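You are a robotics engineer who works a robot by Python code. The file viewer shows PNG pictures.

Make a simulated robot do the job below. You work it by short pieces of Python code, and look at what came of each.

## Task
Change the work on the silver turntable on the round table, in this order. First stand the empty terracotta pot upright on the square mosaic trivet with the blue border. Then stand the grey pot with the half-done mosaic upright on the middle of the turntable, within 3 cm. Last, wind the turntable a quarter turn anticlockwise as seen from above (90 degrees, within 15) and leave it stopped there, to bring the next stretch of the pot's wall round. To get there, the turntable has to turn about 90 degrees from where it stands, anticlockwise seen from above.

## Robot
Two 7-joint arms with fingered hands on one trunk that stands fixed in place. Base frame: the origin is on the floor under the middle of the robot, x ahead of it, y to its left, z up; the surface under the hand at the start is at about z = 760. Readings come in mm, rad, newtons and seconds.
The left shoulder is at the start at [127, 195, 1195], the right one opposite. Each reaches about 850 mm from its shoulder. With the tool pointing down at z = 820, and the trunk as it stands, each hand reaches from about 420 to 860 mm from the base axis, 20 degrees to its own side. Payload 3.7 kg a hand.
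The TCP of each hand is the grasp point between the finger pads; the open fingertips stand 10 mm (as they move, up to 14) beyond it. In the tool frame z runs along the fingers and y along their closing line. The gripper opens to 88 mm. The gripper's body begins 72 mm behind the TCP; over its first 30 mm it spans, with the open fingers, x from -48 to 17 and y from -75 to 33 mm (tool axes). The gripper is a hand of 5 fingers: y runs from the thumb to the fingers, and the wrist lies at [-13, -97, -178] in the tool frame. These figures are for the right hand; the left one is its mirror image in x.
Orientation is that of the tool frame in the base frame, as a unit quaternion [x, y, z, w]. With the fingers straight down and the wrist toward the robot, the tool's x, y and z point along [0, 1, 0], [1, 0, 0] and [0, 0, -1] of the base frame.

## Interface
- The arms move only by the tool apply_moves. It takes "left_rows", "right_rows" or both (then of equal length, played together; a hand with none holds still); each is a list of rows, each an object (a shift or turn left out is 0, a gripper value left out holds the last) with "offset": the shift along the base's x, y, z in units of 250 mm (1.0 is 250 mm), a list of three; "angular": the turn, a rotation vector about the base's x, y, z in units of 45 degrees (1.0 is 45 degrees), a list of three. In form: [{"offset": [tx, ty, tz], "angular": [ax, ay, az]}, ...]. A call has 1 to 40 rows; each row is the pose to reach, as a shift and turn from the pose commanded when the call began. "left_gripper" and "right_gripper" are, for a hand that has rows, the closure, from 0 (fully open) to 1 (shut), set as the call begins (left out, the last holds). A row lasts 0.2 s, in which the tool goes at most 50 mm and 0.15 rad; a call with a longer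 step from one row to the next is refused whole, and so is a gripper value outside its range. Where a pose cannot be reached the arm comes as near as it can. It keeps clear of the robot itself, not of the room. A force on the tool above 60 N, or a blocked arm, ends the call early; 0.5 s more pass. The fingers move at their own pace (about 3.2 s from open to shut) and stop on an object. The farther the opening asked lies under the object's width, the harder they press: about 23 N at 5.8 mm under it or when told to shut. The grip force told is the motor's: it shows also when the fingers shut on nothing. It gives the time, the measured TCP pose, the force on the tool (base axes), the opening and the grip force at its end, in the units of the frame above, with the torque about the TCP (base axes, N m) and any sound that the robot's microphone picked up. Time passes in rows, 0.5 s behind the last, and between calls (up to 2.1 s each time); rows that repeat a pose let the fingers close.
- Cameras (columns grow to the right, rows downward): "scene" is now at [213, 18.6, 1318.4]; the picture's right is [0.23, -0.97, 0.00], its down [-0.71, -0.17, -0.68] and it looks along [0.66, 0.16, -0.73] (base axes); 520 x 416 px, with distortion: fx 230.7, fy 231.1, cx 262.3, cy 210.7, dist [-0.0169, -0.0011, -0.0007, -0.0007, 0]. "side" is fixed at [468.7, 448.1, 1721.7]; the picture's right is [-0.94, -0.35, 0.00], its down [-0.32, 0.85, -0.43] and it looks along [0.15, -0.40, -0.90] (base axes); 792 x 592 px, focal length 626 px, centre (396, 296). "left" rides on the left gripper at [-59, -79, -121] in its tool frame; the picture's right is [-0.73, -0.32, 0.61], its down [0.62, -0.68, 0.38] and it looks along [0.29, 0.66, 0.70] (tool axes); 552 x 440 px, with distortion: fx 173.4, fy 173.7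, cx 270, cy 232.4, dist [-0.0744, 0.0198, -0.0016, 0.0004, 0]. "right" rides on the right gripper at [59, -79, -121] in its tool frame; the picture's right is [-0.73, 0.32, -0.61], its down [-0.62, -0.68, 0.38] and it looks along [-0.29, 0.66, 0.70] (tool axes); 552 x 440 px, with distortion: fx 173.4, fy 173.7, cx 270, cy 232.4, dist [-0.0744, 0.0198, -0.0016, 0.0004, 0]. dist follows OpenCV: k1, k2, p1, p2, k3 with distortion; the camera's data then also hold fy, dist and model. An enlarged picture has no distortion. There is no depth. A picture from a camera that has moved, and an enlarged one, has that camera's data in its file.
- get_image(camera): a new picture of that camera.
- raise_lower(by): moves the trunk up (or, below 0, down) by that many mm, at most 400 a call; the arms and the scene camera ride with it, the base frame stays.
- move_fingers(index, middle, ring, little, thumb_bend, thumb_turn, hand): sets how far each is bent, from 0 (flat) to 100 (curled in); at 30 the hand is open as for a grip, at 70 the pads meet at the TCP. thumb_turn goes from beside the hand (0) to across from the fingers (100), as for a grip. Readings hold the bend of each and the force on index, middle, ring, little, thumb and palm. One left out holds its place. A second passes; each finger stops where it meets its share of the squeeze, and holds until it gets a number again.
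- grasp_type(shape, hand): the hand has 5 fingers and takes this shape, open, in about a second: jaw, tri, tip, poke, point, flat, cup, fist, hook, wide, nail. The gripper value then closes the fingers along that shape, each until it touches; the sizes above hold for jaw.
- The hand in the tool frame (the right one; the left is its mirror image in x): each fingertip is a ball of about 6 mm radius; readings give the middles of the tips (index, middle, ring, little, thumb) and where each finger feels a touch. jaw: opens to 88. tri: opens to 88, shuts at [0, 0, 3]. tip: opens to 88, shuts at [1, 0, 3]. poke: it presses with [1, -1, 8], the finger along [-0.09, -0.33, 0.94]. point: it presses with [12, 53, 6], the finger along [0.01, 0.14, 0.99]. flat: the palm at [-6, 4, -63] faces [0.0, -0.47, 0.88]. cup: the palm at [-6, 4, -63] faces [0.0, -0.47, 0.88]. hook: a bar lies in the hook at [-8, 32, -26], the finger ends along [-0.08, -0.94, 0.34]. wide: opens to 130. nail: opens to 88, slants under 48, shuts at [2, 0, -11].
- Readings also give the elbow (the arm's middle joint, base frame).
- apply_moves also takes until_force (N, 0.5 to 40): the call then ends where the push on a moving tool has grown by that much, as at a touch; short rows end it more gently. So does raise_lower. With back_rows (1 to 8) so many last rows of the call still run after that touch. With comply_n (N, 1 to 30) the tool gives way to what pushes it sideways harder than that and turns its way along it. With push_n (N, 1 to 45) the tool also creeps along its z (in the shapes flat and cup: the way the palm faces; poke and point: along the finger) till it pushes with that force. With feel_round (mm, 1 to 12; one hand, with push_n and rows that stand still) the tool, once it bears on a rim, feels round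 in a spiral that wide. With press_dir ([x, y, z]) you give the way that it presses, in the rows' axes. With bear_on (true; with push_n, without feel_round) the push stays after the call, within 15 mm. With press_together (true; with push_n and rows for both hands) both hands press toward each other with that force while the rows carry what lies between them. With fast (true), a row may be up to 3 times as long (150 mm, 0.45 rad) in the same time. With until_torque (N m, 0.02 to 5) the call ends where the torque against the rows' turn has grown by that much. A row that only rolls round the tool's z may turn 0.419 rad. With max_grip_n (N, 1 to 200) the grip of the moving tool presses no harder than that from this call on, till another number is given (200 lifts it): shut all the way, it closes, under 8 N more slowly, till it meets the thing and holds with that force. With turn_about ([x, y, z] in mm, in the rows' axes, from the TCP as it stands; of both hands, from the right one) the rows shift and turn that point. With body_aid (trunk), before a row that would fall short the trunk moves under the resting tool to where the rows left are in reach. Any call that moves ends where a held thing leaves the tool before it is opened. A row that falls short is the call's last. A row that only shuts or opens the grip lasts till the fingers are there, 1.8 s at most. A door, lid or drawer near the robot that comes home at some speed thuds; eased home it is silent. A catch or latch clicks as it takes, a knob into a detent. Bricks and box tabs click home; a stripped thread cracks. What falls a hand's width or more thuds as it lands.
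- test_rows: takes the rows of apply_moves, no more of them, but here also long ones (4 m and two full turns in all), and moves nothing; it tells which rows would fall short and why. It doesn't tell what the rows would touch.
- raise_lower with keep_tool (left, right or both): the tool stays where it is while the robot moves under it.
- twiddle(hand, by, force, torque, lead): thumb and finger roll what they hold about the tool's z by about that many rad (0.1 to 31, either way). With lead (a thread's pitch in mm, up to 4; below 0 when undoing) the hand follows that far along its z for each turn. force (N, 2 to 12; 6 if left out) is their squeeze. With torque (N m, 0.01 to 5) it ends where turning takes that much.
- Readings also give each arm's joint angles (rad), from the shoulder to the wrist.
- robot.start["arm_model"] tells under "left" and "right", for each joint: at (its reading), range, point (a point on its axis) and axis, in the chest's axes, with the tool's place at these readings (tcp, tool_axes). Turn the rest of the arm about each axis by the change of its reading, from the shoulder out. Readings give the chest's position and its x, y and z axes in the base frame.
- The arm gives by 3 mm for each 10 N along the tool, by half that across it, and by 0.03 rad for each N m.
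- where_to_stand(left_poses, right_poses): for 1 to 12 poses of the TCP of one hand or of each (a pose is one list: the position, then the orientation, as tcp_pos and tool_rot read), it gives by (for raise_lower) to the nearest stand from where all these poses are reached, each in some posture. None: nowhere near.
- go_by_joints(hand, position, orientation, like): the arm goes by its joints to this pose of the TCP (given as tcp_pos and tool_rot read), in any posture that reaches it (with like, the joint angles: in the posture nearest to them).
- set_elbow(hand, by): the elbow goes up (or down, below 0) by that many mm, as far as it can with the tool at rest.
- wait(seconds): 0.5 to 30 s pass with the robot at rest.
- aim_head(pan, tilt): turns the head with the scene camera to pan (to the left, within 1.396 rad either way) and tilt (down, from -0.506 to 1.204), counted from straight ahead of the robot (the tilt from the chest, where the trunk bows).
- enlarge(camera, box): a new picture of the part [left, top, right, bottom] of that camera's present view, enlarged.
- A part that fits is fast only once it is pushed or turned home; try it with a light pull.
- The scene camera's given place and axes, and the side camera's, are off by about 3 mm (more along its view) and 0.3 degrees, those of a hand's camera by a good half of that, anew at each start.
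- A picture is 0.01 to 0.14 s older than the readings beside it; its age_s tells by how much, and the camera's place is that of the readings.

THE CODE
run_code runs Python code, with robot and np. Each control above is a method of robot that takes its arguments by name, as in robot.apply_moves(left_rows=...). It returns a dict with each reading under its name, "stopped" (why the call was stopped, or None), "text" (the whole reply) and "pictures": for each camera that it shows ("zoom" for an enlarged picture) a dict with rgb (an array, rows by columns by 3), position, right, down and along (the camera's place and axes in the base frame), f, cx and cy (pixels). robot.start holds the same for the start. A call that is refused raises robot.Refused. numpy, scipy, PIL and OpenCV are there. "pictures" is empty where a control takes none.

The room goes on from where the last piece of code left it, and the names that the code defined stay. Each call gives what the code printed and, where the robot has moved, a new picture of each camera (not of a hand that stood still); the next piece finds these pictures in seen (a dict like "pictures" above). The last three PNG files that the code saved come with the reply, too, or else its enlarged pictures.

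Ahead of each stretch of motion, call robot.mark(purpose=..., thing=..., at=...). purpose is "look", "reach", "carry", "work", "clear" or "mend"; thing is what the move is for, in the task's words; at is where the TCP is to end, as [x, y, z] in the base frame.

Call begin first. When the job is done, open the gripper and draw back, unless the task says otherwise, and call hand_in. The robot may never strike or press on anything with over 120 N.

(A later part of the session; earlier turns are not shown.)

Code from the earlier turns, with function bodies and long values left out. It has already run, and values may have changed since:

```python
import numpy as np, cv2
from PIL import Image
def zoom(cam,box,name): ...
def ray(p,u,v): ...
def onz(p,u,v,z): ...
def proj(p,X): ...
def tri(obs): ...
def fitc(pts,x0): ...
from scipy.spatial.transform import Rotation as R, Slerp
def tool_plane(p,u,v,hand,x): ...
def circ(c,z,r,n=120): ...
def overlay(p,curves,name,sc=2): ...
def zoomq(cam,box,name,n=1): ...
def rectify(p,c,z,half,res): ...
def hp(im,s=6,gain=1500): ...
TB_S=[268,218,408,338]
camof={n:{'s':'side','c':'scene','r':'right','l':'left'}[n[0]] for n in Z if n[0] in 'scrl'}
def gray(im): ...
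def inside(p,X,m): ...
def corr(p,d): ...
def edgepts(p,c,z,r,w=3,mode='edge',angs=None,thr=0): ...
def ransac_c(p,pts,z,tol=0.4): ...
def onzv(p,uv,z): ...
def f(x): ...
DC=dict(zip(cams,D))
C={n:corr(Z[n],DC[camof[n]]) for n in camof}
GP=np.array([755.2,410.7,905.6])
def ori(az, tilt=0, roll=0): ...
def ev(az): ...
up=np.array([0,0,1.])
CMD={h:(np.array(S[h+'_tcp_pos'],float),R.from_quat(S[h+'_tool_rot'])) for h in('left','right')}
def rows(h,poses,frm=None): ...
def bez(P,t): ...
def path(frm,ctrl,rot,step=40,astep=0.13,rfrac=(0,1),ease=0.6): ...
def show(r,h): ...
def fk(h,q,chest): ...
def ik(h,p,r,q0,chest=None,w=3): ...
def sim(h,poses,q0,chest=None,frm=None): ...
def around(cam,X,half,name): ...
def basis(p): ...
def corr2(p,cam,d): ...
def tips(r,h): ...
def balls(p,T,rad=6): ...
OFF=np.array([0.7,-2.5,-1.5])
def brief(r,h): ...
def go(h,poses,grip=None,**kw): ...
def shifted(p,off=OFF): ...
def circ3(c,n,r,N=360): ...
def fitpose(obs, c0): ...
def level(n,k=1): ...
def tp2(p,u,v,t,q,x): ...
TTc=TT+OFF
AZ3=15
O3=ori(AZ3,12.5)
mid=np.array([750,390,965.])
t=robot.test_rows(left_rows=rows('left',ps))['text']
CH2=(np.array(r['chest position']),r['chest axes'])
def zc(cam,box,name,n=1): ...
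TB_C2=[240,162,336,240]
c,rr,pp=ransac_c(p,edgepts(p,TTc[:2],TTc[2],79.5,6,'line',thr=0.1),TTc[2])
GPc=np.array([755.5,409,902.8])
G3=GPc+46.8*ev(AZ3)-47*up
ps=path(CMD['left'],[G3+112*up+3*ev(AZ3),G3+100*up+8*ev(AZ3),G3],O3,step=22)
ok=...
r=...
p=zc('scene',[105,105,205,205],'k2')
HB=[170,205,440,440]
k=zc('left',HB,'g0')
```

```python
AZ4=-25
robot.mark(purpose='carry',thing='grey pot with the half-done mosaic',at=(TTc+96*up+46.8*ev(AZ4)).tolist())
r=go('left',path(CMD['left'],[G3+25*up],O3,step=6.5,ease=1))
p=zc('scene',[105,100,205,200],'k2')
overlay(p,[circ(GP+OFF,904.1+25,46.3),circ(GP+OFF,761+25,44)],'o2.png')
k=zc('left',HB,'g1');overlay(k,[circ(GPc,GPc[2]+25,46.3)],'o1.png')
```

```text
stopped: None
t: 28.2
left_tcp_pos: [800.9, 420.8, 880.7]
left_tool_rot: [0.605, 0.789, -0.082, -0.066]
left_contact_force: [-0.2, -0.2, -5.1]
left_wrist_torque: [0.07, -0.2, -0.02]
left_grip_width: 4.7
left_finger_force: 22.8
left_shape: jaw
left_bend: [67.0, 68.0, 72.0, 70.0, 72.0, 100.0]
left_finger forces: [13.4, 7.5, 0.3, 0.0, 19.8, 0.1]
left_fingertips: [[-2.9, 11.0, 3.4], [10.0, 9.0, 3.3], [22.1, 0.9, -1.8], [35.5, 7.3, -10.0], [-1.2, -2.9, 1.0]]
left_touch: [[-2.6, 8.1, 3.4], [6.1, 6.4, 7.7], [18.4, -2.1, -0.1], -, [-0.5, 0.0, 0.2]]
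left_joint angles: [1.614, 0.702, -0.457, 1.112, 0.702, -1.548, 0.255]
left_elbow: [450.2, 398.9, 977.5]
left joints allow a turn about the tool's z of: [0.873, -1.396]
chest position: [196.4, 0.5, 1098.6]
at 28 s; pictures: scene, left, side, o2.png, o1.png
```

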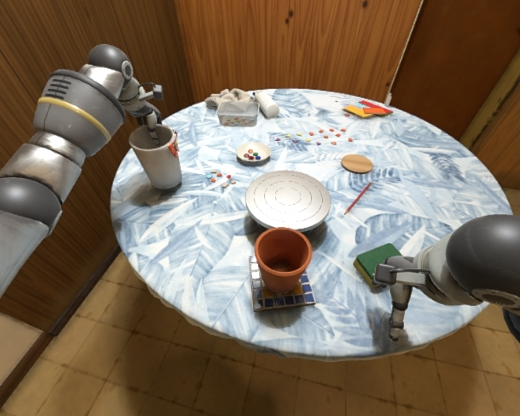

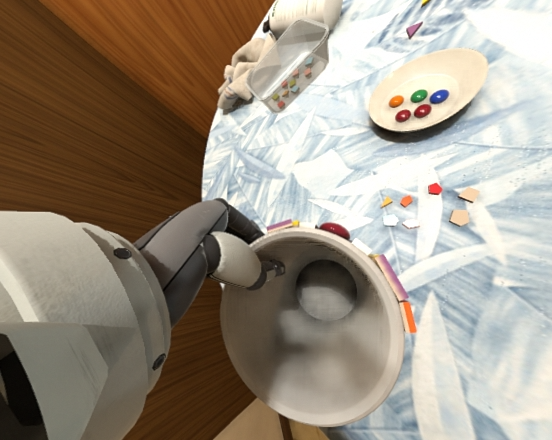

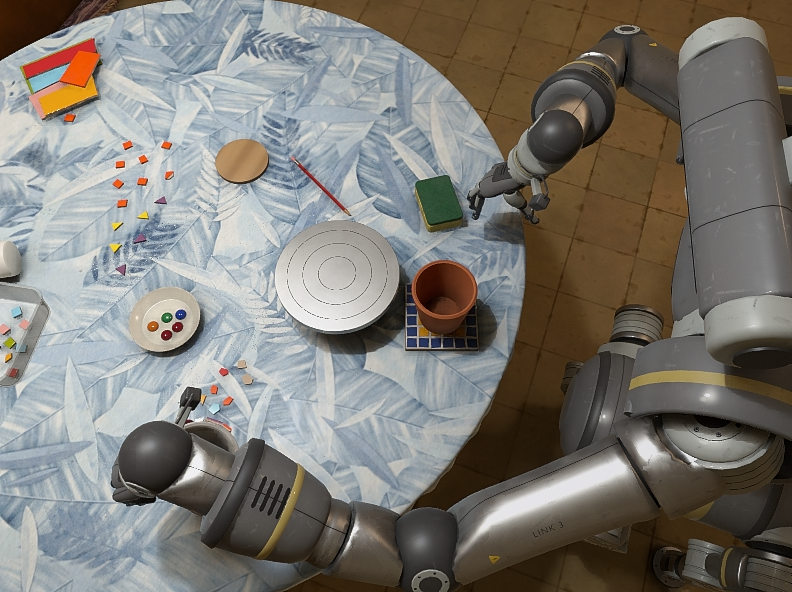

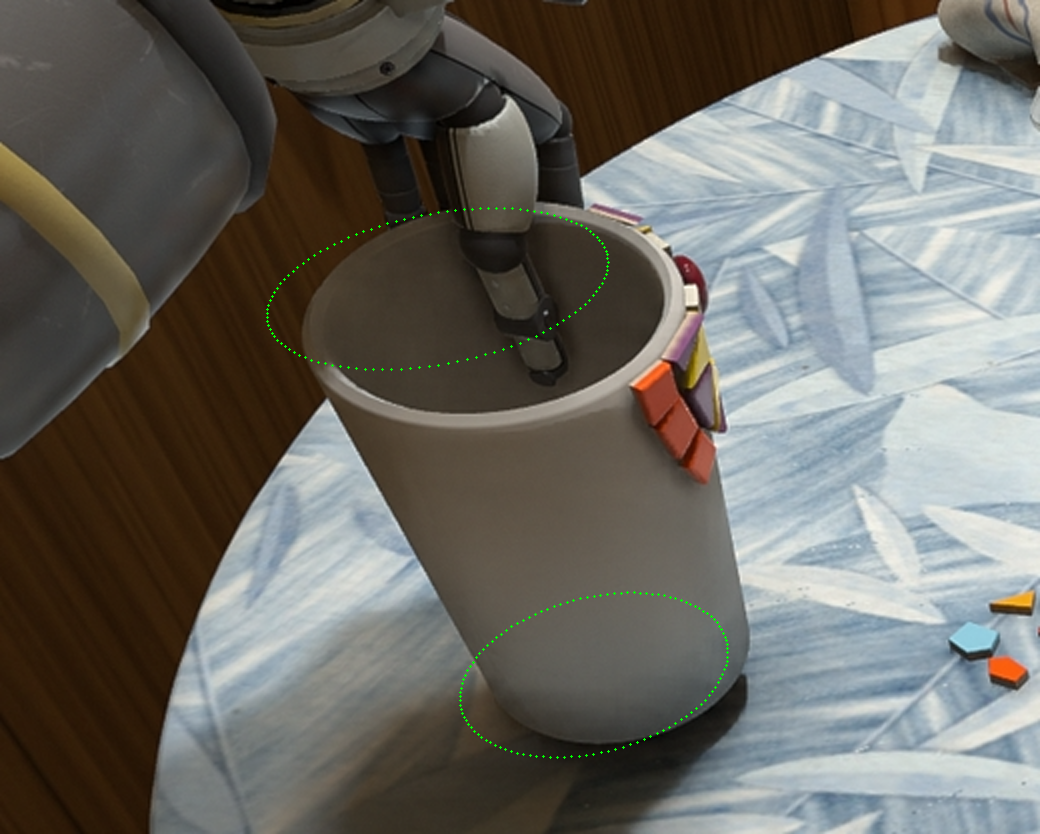

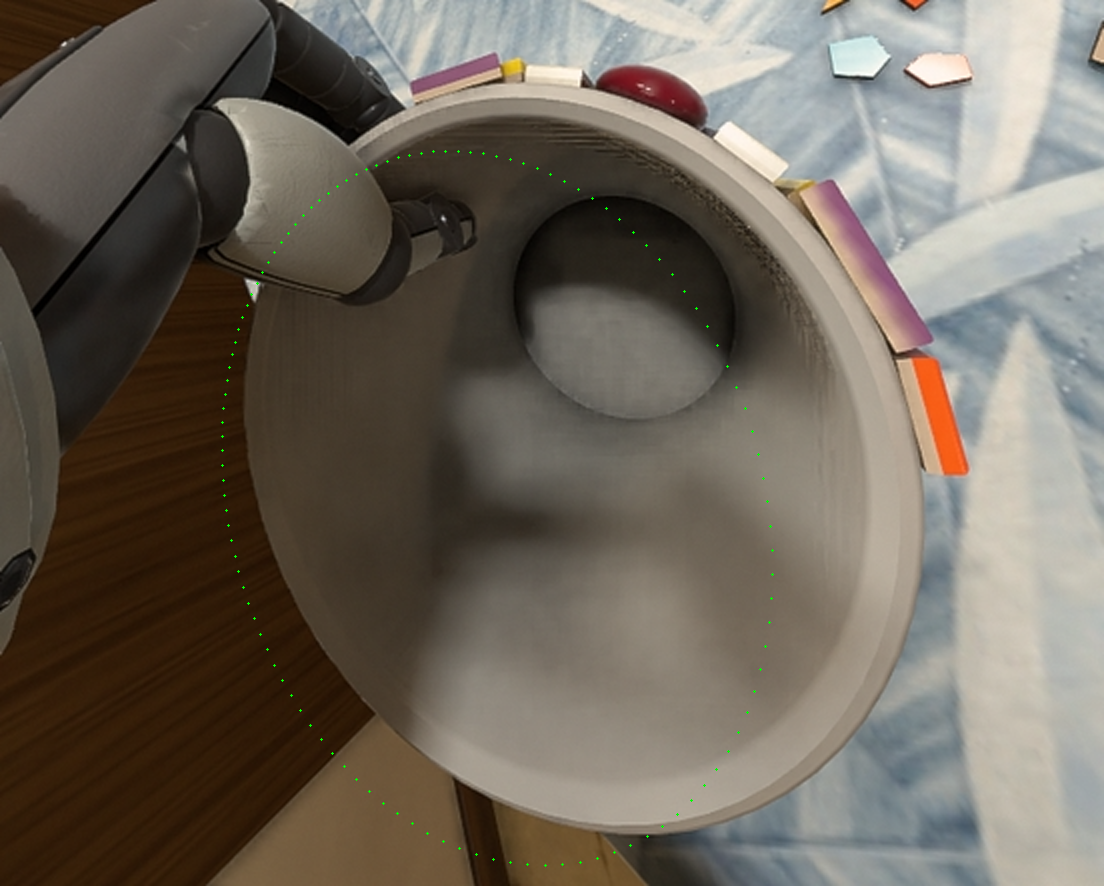

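```python
g1=C['g1'];k2=C['k2']
# floor of the pot in the standing picture, for its depth and radius
g0=C['g0']
fl=np.array([(524,330),(560,425),(650,469),(705,458),(550,262)])/2
for dep in (130,136):
    P=np.array([onz(g0,u,v,902.8-dep)[:2] for u,v in fl]); s_=np.linalg.lstsq(np.c_[2*P,np.ones(len(P))],(P**2).sum(1),rcond=None)[0]; print(dep,s_[:2],np.sqrt(s_[2]+s_[:2]@s_[:2]))
c,n=fitpose([(g1,np.array([(520,115),(400,148),(700,168),(820,310),(868,490),(800,705),(620,776),(450,710)])/2,0,45.8),
 (g1,np.array([(514,295),(615,197),(735,315),(635,418)])/2,136,37.5),
 (k2,np.array([(664,300),(480,412),(600,235),(350,378),(590,382)])/2,0,46.3),
 (k2,np.array([(610,743),(520,718),(720,700)])/2,142,43)],GPc+[0,0,20])
cur=[circ3(c,n,46,100),circ3(c-142*n,n,43,100),circ3(c-136*n,n,37.5,60)]
print('lowest',cur[1][:,2].min(),'bottom',c-143*n)
overlay(g1,cur,'o1.png');overlay(k2,cur,'o2.png')
Rt=R.from_quat(r['left_tool_rot']);pt=np.array(r['left_tcp_pos'])
rimT=Rt.inv().apply(circ3(c,n,46)-pt); i=np.argmin(abs(rimT[:,0])+1e3*(rimT[:,1]<-40)); print('rim inner at thumb',rimT[i],'centre',Rt.inv().apply(c-pt),'axis',Rt.inv().apply(n),'depth',(c-pt)@n)
```

```text
130 [756.14198022 408.8178964 ] 36.531003251703666
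136 [755.91132571 410.47493303] 37.53421433740943
rim [758.4 395.6 921.5] n [-0.098 -0.111  0.989] tilt 8.5 res 2.3 0.94
lowest 774.6950772036187 bottom [772.4557755  411.45288561 780.06032563]
rim inner at thumb [ -0.36230906 -13.6174751  -45.44816634] centre [-13.1095601  -55.02846248 -30.0002631 ] axis [-0.07658193 -0.32770604 -0.94167083] depth 47.287487840437564
at 28 s; pictures: o1.png, o2.png
```

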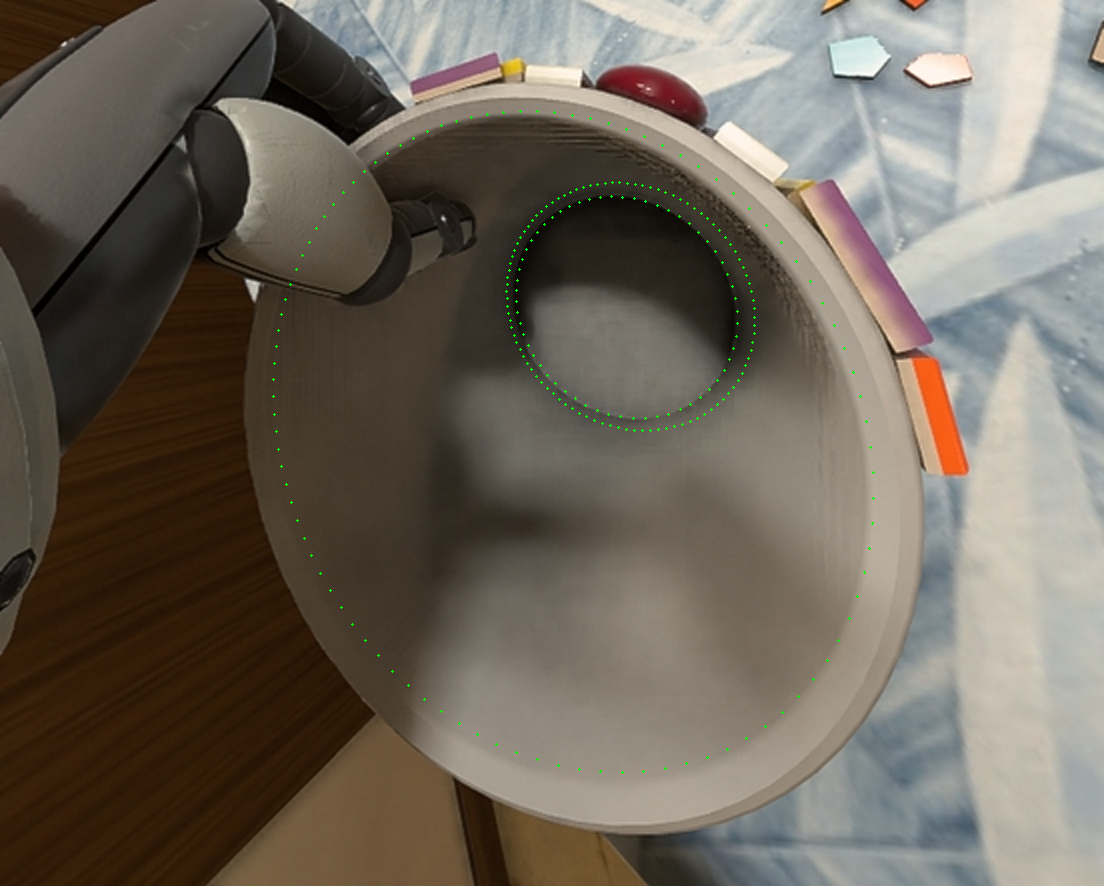

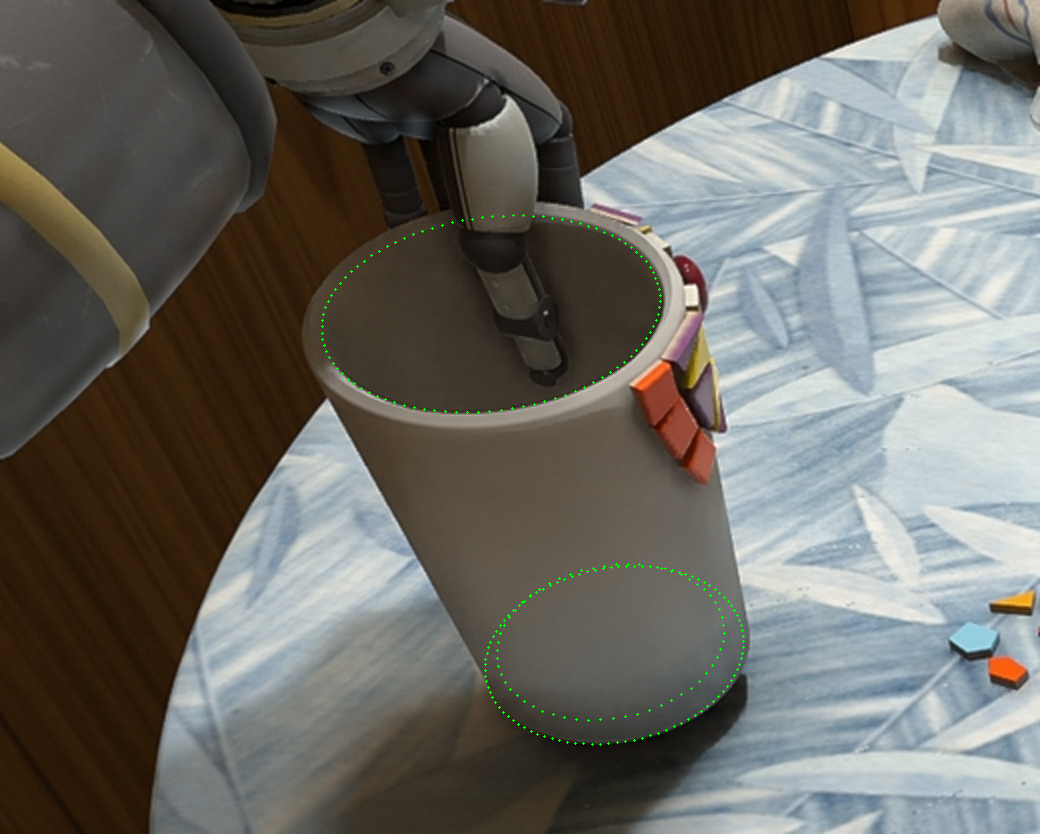

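```python
p0,r0=CMD['left']; b0=c-143*n
dR=R.from_euler('z',-50,degrees=True)*level(n,0.9)
O4=dR*r0; P4=TTc+dR.apply(p0-b0); print(P4)
ps=path(CMD['left'],[p0+[-5,-15,100],P4+[10,110,58],P4+20*up],O4,step=24,rfrac=(0.05,0.95),ease=0.85)
ok=True
for p,o in ps:
    b=p+(o*r0.inv()).apply(b0-p0); gap=np.linalg.norm((b-TTc)[:2])-99.4-48; ab=b[2]-836
    print(b.round(),'edge gap',round(gap),'above',round(ab)); ok&=(gap>30 or ab>19)
t=robot.test_rows(left_rows=rows('left',ps+[(P4,O4),(P4+75*up,O4)]))['text'];print(t)
sim('left',[(P4+20*up,O4),(P4+75*up,O4)],r['left_joint angles'],CH2)
if t.startswith('every') and ok:
    robot.mark(purpose='carry',thing='grey pot with the half-done mosaic',at=P4.tolist())
    r=go('left',ps)
    cur=[circ(TTc,836+163,46),circ(TTc,836+21,43),circ(TTc,836+27,37.5)]
    overlay(zc('left',HB,'g1'),cur,'o1.png')
    overlay(zc('scene',[225,115,355,240],'k2'),cur[:2],'o2.png')
```

```text
[758.23169472  34.31361369 932.38712413]
[772. 411. 784.] edge gap 217 above -52
[772. 409. 791.] edge gap 215 above -45
[771. 405. 800.] edge gap 211 above -36
[769. 399. 810.] edge gap 205 above -26
[767. 390. 820.] edge gap 196 above -16
[765. 378. 830.] edge gap 183 above -6
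[762. 363. 840.] edge gap 169 above 4
[759. 347. 848.] edge gap 152 above 12
[756. 328. 855.] edge gap 133 above 19
[753. 309. 860.] edge gap 113 above 24
[749. 288. 865.] edge gap 93 above 29
[746. 267. 869.] edge gap 71 above 33
[743. 246. 872.] edge gap 50 above 36
[740. 224. 874.] edge gap 28 above 38
[737. 203. 875.] edge gap 6 above 39
[734. 182. 875.] edge gap -14 above 39
[732. 162. 875.] edge gap -35 above 39
[729. 143. 874.] edge gap -54 above 38
[727. 125. 872.] edge gap -72 above 36
[725. 109. 870.] edge gap -89 above 34
[724.  94. 867.] edge gap -104 above 31
[722.  81. 865.] edge gap -117 above 29
[721.  70. 862.] edge gap -128 above 26
[720.  61. 859.] edge gap -137 above 23
[720.  54. 857.] edge gap -144 above 21
[720.  50. 856.] edge gap -147 above 20
every row is in reach
left fingertips at the last pose, as now bent (base frame): [[765.0, 26.0, 1001.0], [770.0, 37.0, 1001.0], [773.0, 50.0, 1007.0], [787.0, 57.0, 1012.0], [755.0, 35.0, 1007.0]]
    [ 1.79  0.17 -0.68  1.28  0.91 -1.84  0.13] err 0.0 elbow [530. 232. 994.] wrist [ 746.   76. 1151.]
    [ 1.9   0.15 -0.65  1.22  0.94 -1.92  0.14] err 0.0 elbow [ 539.  224. 1030.] wrist [ 746.   76. 1206.]
stopped: None
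t: 34.0
left_tcp_pos: [758.3, 33.5, 952.2]
left_tool_rot: [0.877, 0.451, -0.107, -0.13]
left_contact_force: [-0.5, -0.5, -5.6]
left_wrist_torque: [-0.11, -0.23, -0.05]
left_grip_width: 4.2
left_finger_force: 23.7
left_shape: jaw
left_bend: [69.0, 68.0, 72.0, 70.0, 70.0, 100.0]
left_finger forces: [11.3, 4.7, 3.8, 0.0, 20.7, 0.1]
left_fingertips: [[-5.7, 7.7, 3.0], [9.4, 8.9, 2.3], [22.9, 2.1, -2.1], [35.5, 7.3, -10.0], [1.1, -3.4, 2.2]]
left_touch: [[-5.4, 5.0, 3.0], [8.3, 6.2, 5.6], [20.0, -0.4, 1.5], -, [0.8, -0.7, 1.3]]
left_joint angles: [1.841, 0.22, -0.784, 1.278, 1.007, -1.787, 0.176]
left_elbow: [529.0, 247.1, 1004.3]
left joints allow a turn about the tool's z of: [1.047, -1.92]
chest position: [196.5, 0.3, 1098.5]
at 34 s; pictures: scene, left, side, o1.png, o2.png
```

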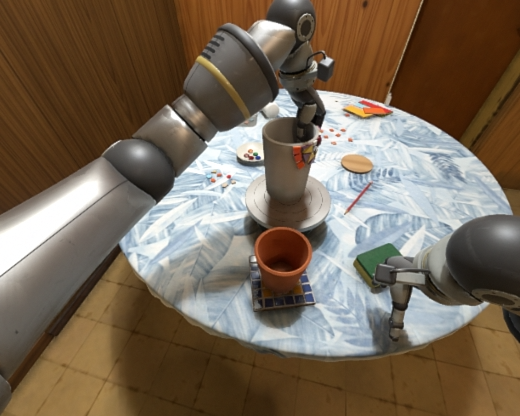

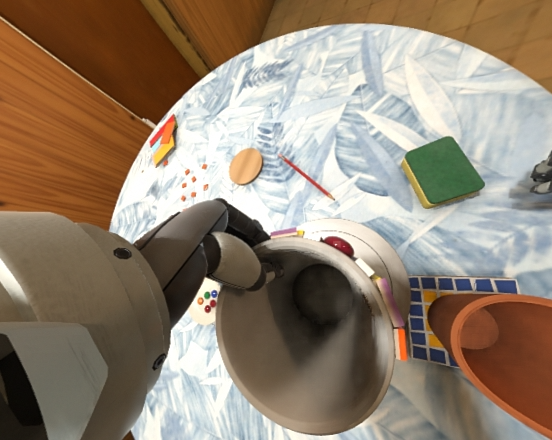

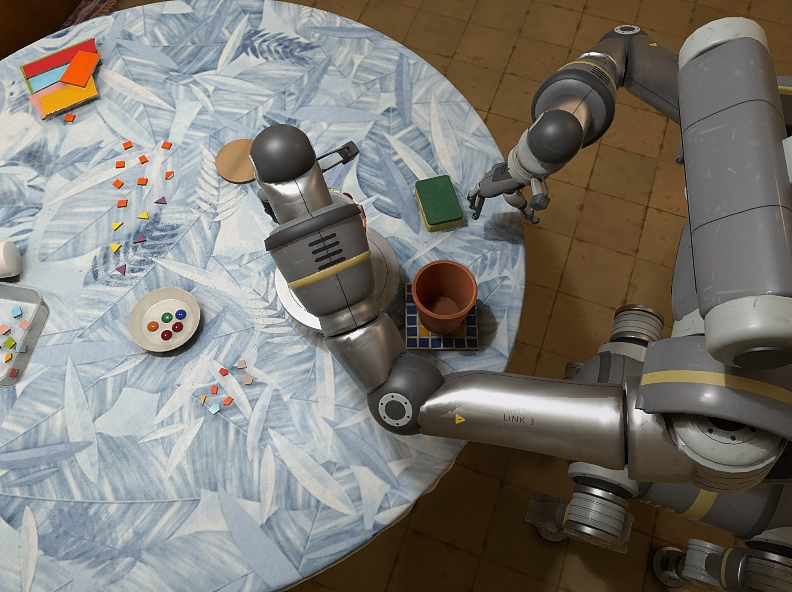

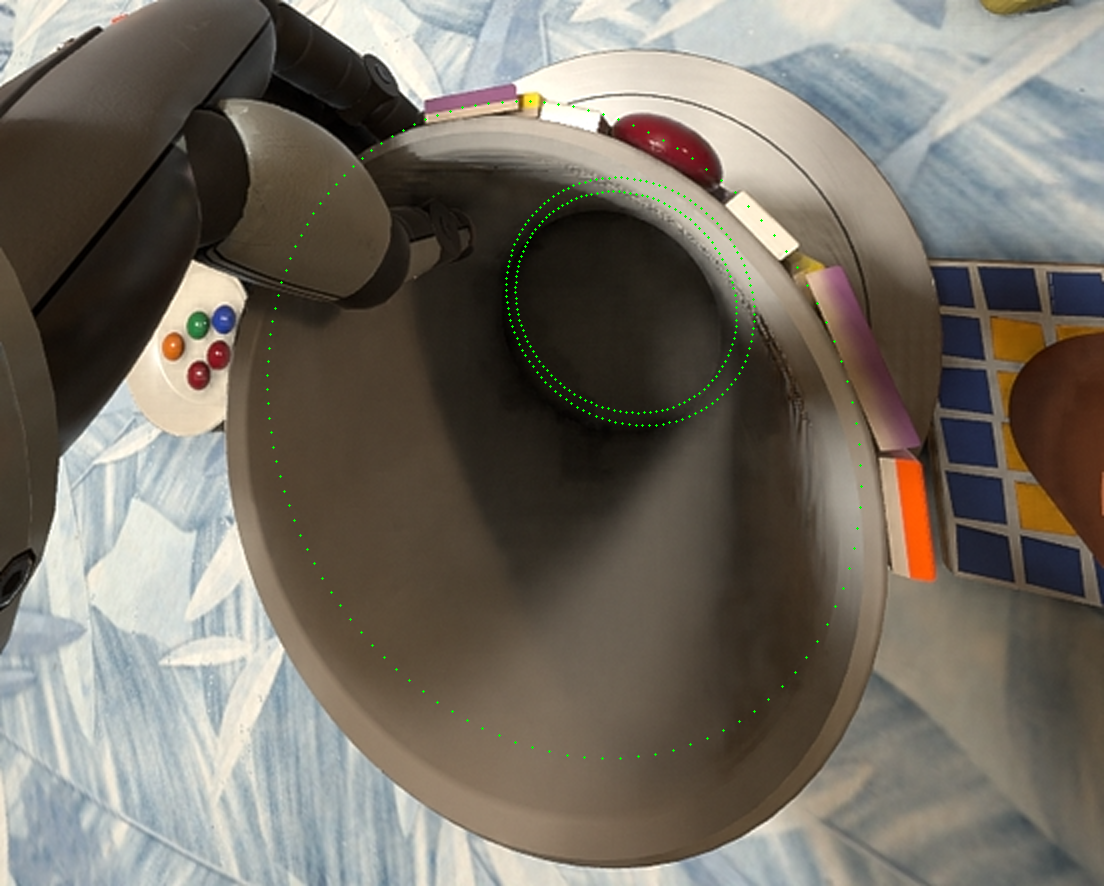

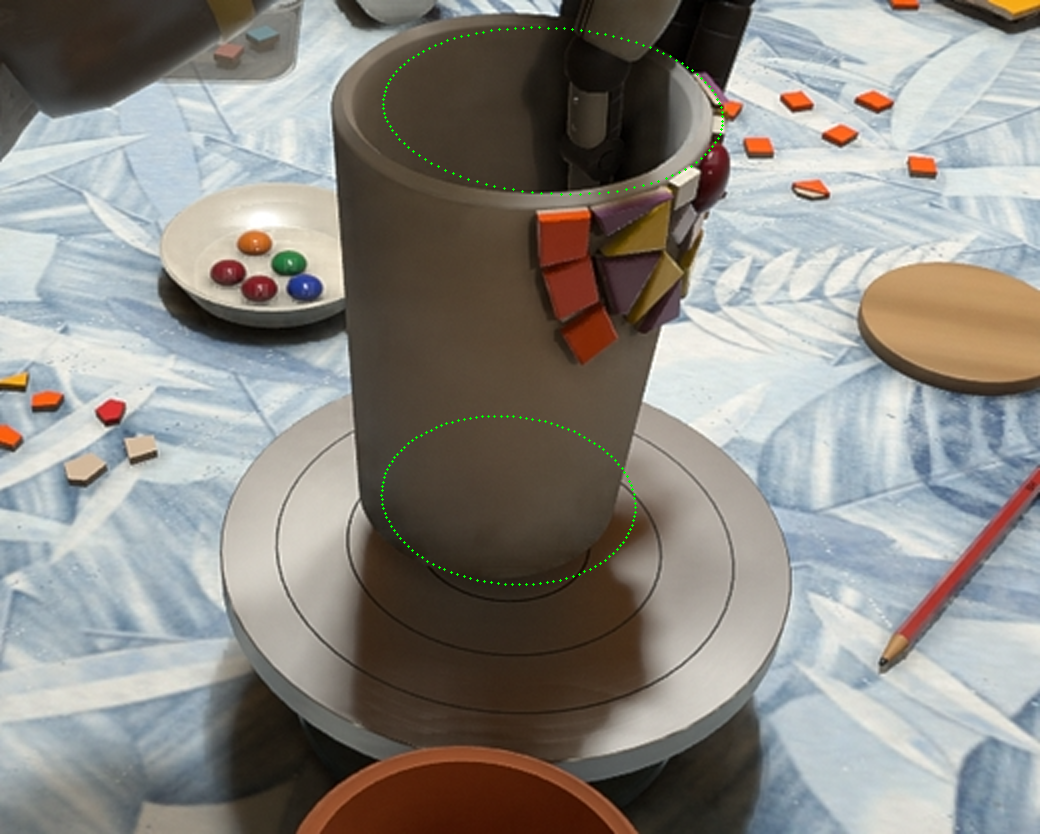

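```python
g1=C['g1'];k2=C['k2']
c,n=fitpose([(g1,np.array([(500,140),(400,158),(680,200),(795,360),(840,550),(770,760),(600,815),(400,735)])/2,0,45.8),
 (g1,np.array([(513,305),(610,211),(727,325),(635,430)])/2,136,37.5),
 (k2,np.array([(354,100),(530,191),(520,27),(691,115),(420,168),(640,172)])/2,0,46.3),
 (k2,np.array([(495,579),(385,540),(595,545)])/2,142,43)],TTc+[0,0,163])
b0=c-143*n;print('bottom',b0,TTc)
p0,r0=CMD['left']
dR=level(n,0.6); O4=dR*r0; P4=TTc+dR.apply(p0-b0); print(P4)
if np.linalg.norm((P4-p0)[:2])<14 and n[2]>0.995:
    robot.mark(purpose='carry',thing='grey pot with the half-done mosaic',at=P4.tolist())
    ps=path(CMD['left'],[P4+16*up,P4+12*up,P4-5*up],O4,step=3.5,ease=0,rfrac=(0,0.5))
    r=go('left',ps,until_force=5.5)
    cur=[circ(TTc,836+143,46),circ(TTc,836+1,43),circ(TTc,836+7,37.5)]
    overlay(zc('left',HB,'g1'),cur,'o1.png')
    overlay(zc('scene',[225,115,355,240],'k2'),cur[:2],'o2.png')
```

```text
rim [719.5  57.7 999.1] n [0.001 0.004 1.   ] tilt 0.3 res 1.7 0.82
bottom [719.36640386  57.06084199 856.05926715] [719.5  50.1 836. ]
[758.32185242  27.0996866  932.28526687]
stopped: stopped in row 8 (left hand): the force on the tool changed by as much as was asked; the commanded pose now lies on the row's line, as far along as the tool got
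t: 36.3
left_tcp_pos: [760.2, 26.8, 931.4]
left_tool_rot: [0.876, 0.452, -0.107, -0.131]
left_contact_force: [-0.7, -0.2, -3.4]
left_wrist_torque: [-0.06, -0.11, -0.03]
left_grip_width: 5.0
left_finger_force: 22.5
left_shape: jaw
left_bend: [69.0, 68.0, 72.0, 70.0, 71.0, 100.0]
left_finger forces: [11.2, 4.4, 2.7, 0.0, 18.6, 0.0]
left_fingertips: [[-5.1, 8.9, 3.5], [9.3, 9.2, 2.3], [22.9, 2.1, -2.1], [35.5, 7.3, -10.0], [0.8, -3.2, 2.3]]
left_touch: [[-4.7, 6.0, 2.5], [7.1, 5.9, 5.4], [19.8, -0.6, 1.2], -, [1.1, -1.1, 1.0]]
left_joint angles: [1.852, 0.237, -0.874, 1.272, 1.058, -1.714, 0.206]
left_elbow: [533.0, 250.6, 1006.6]
left joints allow a turn about the tool's z of: [1.047, -1.92]
chest position: [196.6, 0.6, 1098.2]
stopped in row 8 (left hand): the force on the tool changed by as much as was asked; the commanded pose now lies on the row's line, as far along as the tool got
at 36 s; pictures: scene, left, side, o1.png, o2.png
```

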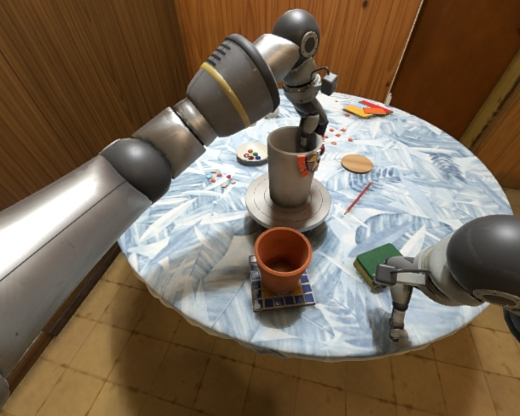

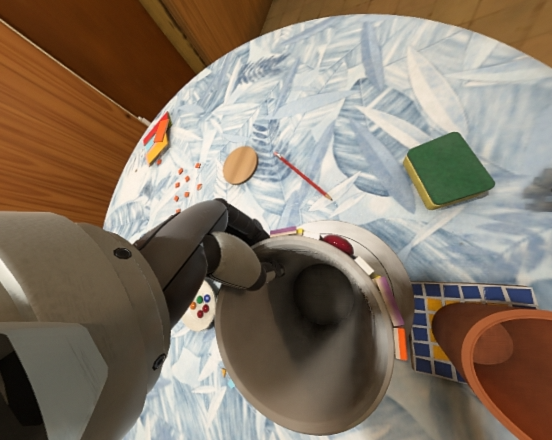

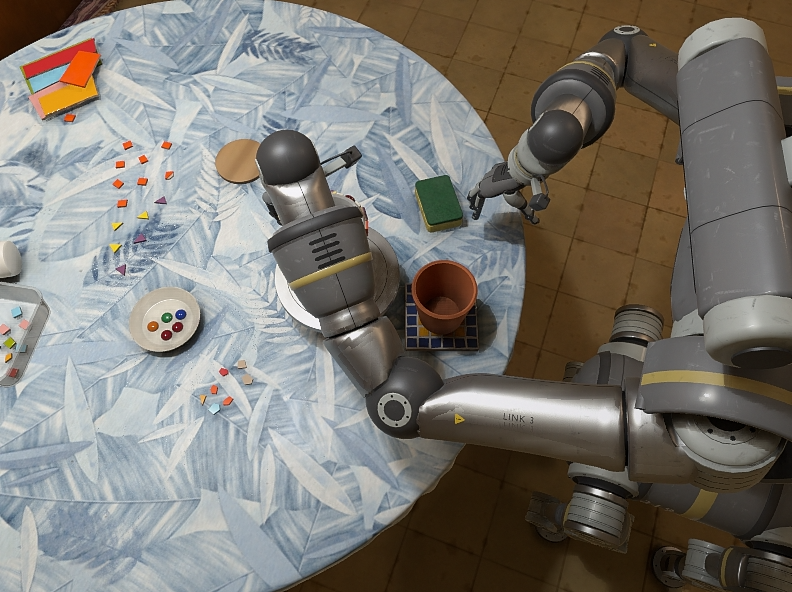

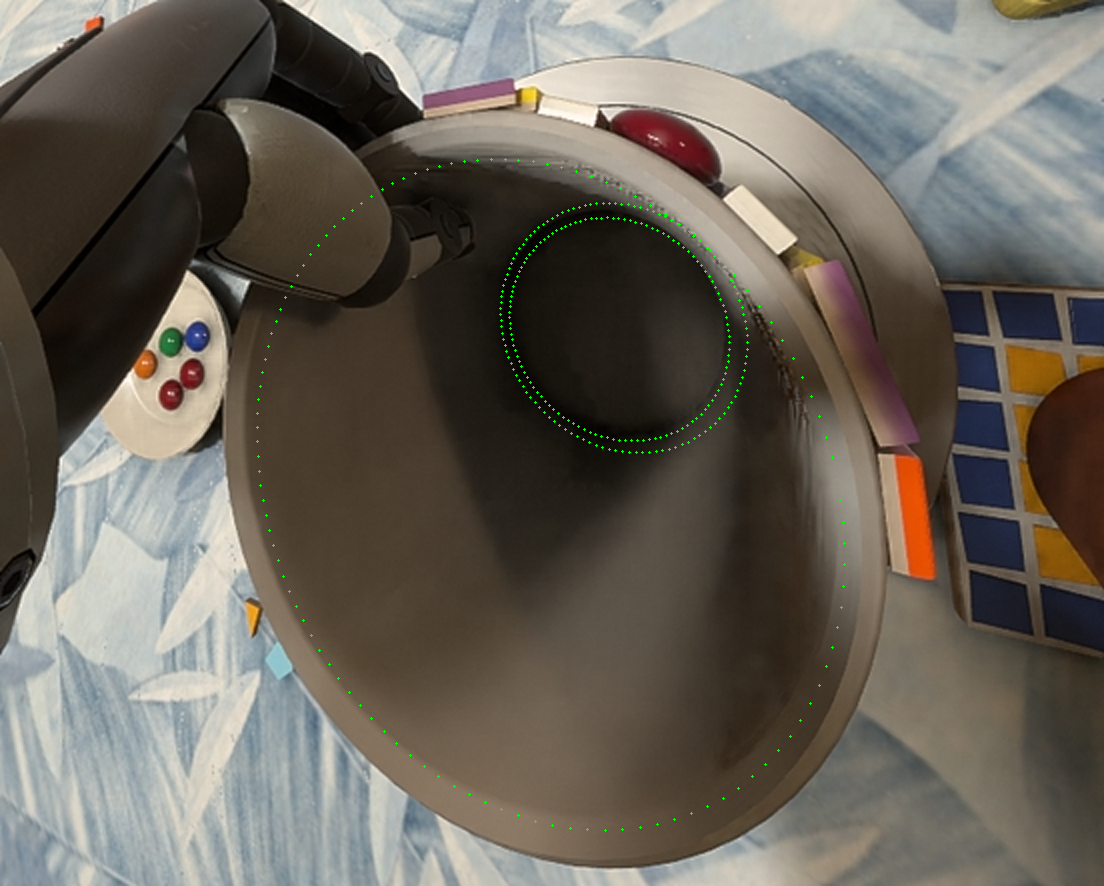

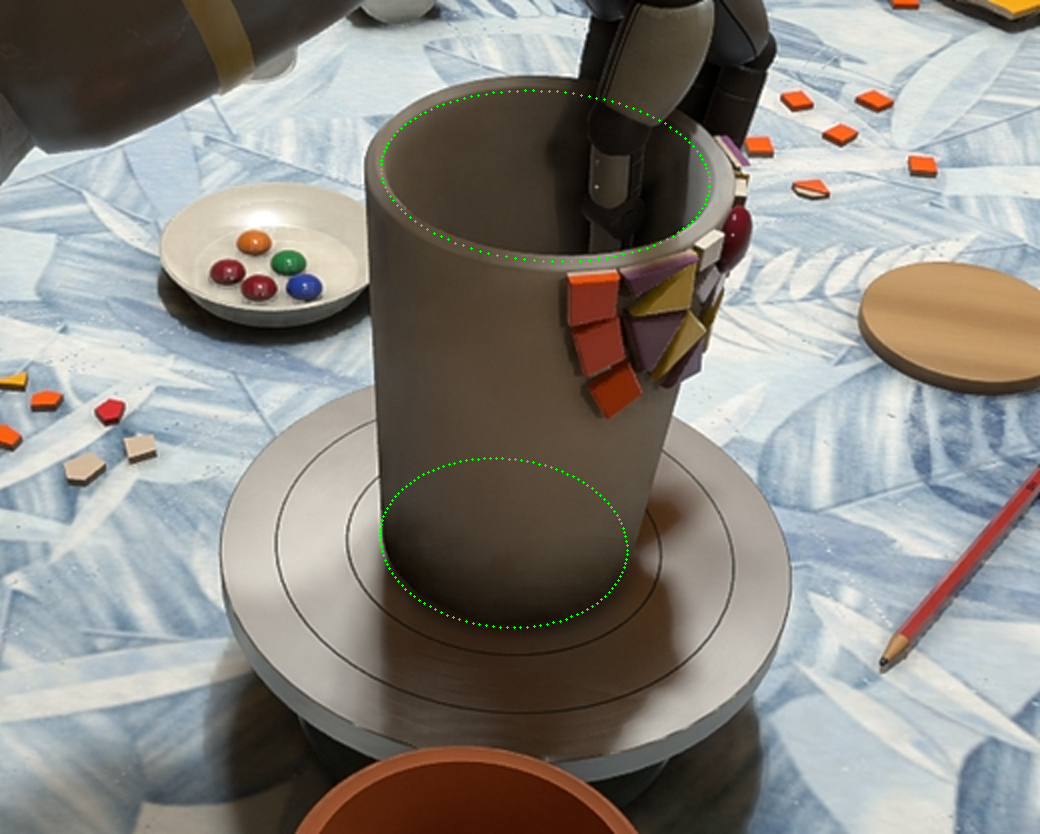

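```python
CMD['left']=(np.r_[P4[:2],931.8],O4); pc=CMD['left'][0]
robot.mark(purpose='clear',thing='grey pot with the half-done mosaic',at=(pc+78*up).tolist())
r=go('left',[(pc-0.8*up,O4)]*6,grip=0.55)
if max(r['left_finger forces'])<0.8 and r['left_grip_width']>30:
    r=go('left',path(CMD['left'],[pc+80*up+2*ev(-33)],O4,step=22))
overlay(zc('scene',[225,115,355,240],'k2'),cur[:2],'o2.png')
```

```text
stopped: None
t: 38.9
left_tcp_pos: [758.7, 26.0, 930.9]
left_tool_rot: [0.877, 0.451, -0.106, -0.13]
left_contact_force: [0.1, -0.4, 0.0]
left_mean force: [0.16, 0.14, 0.01]
left_wrist_torque: [0.01, 0.04, 0.01]
left_grip_width: 39.3
left_finger_force: 0.1
left_shape: jaw
left_bend: [52.0, 52.0, 52.0, 52.0, 53.0, 100.0]
left_finger forces: [0.1, 0.1, 0.0, 0.0, 0.0, 0.0]
left_fingertips: [[-4.8, 25.8, 3.6], [9.7, 26.0, 2.9], [23.4, 26.1, 0.3], [35.7, 27.6, -10.1], [-0.4, -27.4, 3.4]]
left_joint angles: [1.847, 0.241, -0.874, 1.279, 1.056, -1.71, 0.208]
left_elbow: [531.9, 251.8, 1008.2]
left joints allow a turn about the tool's z of: [1.047, -1.92]
chest position: [196.2, 0.6, 1098.4]
stopped: None
t: 40.4
left_tcp_pos: [759.4, 26.0, 1010.7]
left_tool_rot: [0.877, 0.451, -0.106, -0.13]
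left_contact_force: [-0.3, -0.2, -0.1]
left_wrist_torque: [0.0, 0.03, -0.01]
left_grip_width: 39.3
left_finger_force: 0.0
left_shape: jaw
left_bend: [52.0, 52.0, 52.0, 52.0, 53.0, 100.0]
left_finger forces: [0.0, 0.1, 0.0, 0.0, 0.0, 0.1]
left_fingertips: [[-4.8, 25.8, 3.6], [9.7, 26.0, 2.9], [23.4, 26.1, 0.3], [35.7, 27.6, -10.1], [-0.4, -27.4, 3.4]]
left_joint angles: [2.021, 0.216, -0.888, 1.194, 1.159, -1.785, 0.218]
left_elbow: [540.1, 245.4, 1063.0]
left joints allow a turn about the tool's z of: [1.047, -1.92]
chest position: [195.5, -0.5, 1099.1]
at 40 s; pictures: scene, left, side, o2.png
```

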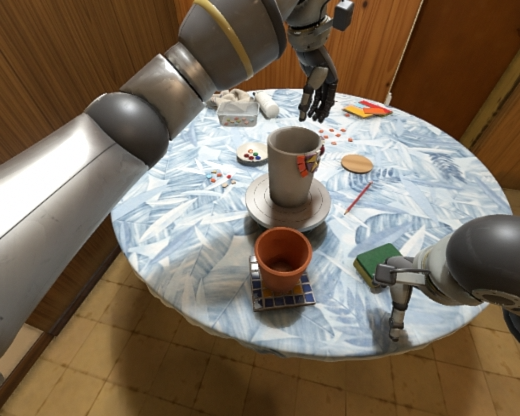

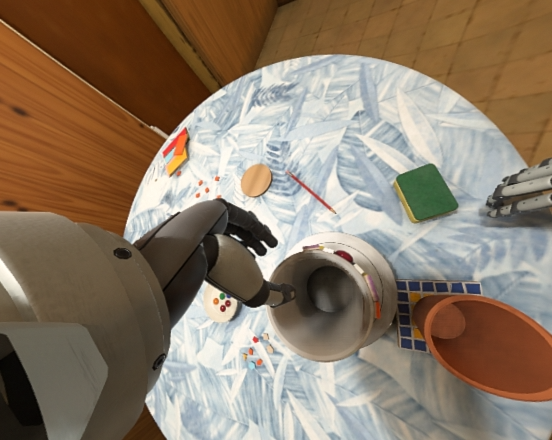

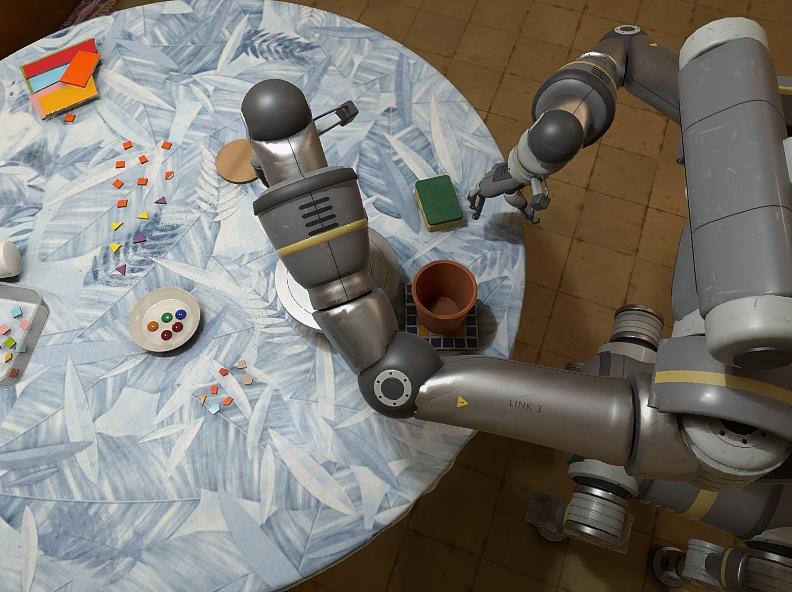

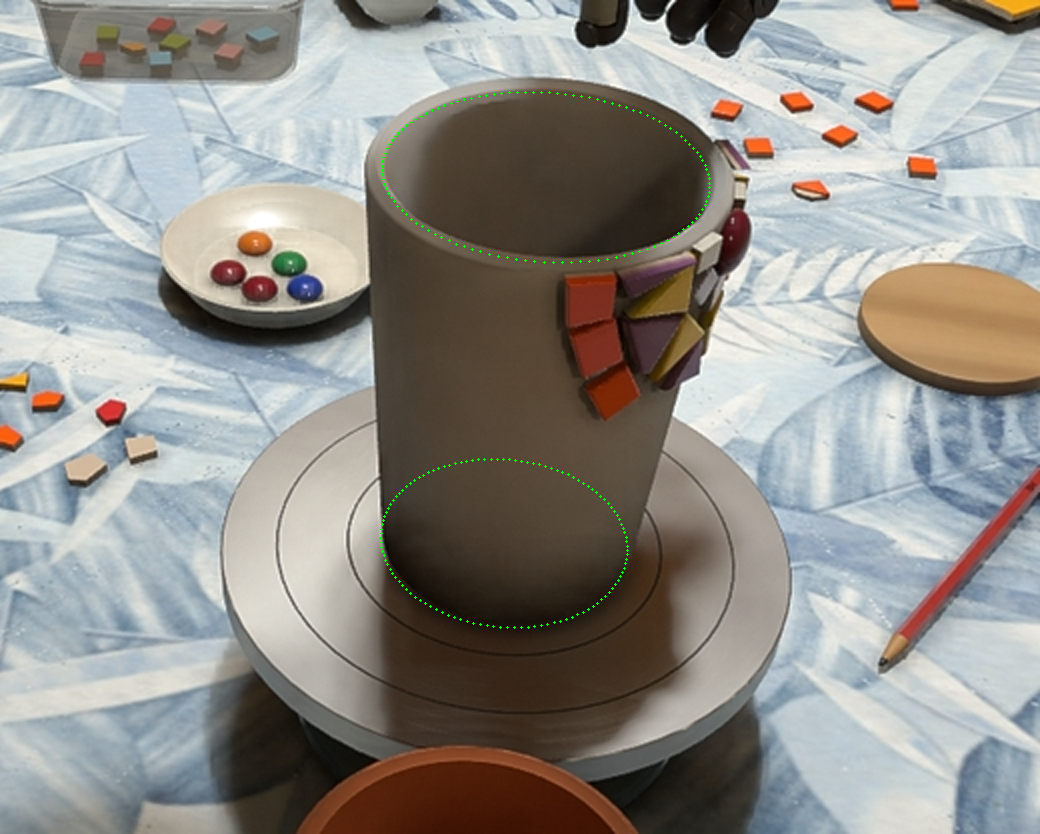

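```python
k=zc('left',[255,225,415,370],'m0'); Image.fromarray(k['rgb']).resize((1104,886),Image.BICUBIC).save('a.png')
k2=C['k2'];C['m_sc0']=k2
cc,rr,pp=ransac_c(k2,edgepts(k2,TTc[:2],979,46.3,3),979);print(cc,rr,len(pp))
def bearing(p,u,v,z):
    P=onz(p,u,v,z)-TTc; return round(np.degrees(np.arctan2(P[1],P[0])),1),round(np.hypot(*P[:2]),1)
print('orange tile end',bearing(k2,565/2,278/2,977))
kr=around('right',TTc+60*up,80,'kr'); Image.fromarray(kr['rgb']).save('b.png')
TIP=np.array([-12,53,6.]);RT=86;A0=62
def st(a,dz=0):
    o=ori(-78+(a-A0)/3,4); return (TTc+RT*ev(a)+dz*up-o.apply(TIP),o)
hov=st(A0,8)
ps=path(CMD['left'],[CMD['left'][0]+[0,110,25],np.r_[hov[0][:2]+[0,35],1050],hov[0]+[0,15,90],hov[0]],hov[1],step=35,rfrac=(0,0.75))
pts=np.array([TIP,[-12,58,0],[0,35,-10],[48,30,-15],[20,35,-10],[0,-44,-20],[-15,35,-65],[-59,-79,-100]])
for p,o in ps:
    T=p+o.apply(pts); rad=np.linalg.norm((T-TTc)[:,:2],axis=1); print(p.round(),np.hypot(np.maximum(rad-54,0),np.maximum(T[:,2]-980,0)).round())
arc=[st(A0+a) for a in range(0,91,15)]
print(robot.test_rows(left_rows=rows('left',ps+arc))['text'])
sim('left',[hov]+arc[::3],r['left_joint angles'],CH2)
```

```text
[721.09990194  49.13641488] 46.348697811373555 53
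orange tile end (np.float64(-165.8), np.float64(50.3))
[ 760.   40. 1015.] [ 36.  43.  40.  56.  43.  67.  95. 158.]
[ 760.   60. 1019.] [ 29.  37.  42.  62.  46.  71.  96. 162.]
[ 760.   85. 1024.] [ 28.  34.  46.  72.  52.  75.  99. 165.]
[ 760.  115. 1027.] [ 31.  37.  52.  84.  61.  88. 104. 168.]
[ 760.  147. 1024.] [ 35.  39.  59.  98.  72. 106. 104. 174.]
[ 760.  176. 1006.] [ 39.  39.  63. 106.  79. 122.  95. 176.]
[761. 189. 976.] [ 44.  40.  64. 105.  79. 127.  75. 169.]
[761. 191. 943.] [ 43.  39.  63. 101.  77. 130.  57. 160.]
[761. 189. 914.] [ 40.  36.  61.  98.  74. 129.  49. 150.]
[761. 185. 888.] [ 37.  33.  58.  95.  71. 126.  46. 142.]
[761. 182. 868.] [ 34.  30.  55.  92.  68. 123.  43. 139.]
[761. 180. 854.] [ 32.  28.  53.  91.  66. 120.  41. 136.]
every row is in reach
left fingertips at the last pose, as now bent (base frame): [[631.0, 114.0, 840.0], [642.0, 125.0, 840.0], [652.0, 133.0, 843.0], [663.0, 140.0, 853.0], [599.0, 157.0, 844.0]]
    [ 1.62  0.58 -0.74  1.27  1.43 -1.53 -0.89] err 0.0 elbow [472. 360. 961.] wrist [ 755.  265. 1038.]
    [ 1.61  0.58 -0.74  1.27  1.43 -1.51 -0.9 ] err 0.0 elbow [471. 359. 958.] wrist [ 755.  265. 1030.]
    [ 1.38  0.8  -0.66  1.77  1.34 -1.4  -0.43] err 0.0 elbow [404. 420. 936.] wrist [ 654.  265. 1030.]
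    [ 1.26  0.82 -0.66  2.13  1.09 -1.41  0.1 ] err 0.0 elbow [381. 425. 917.] wrist [ 570.  209. 1030.]
at 40 s; pictures: scene, side, a.png, b.png
```

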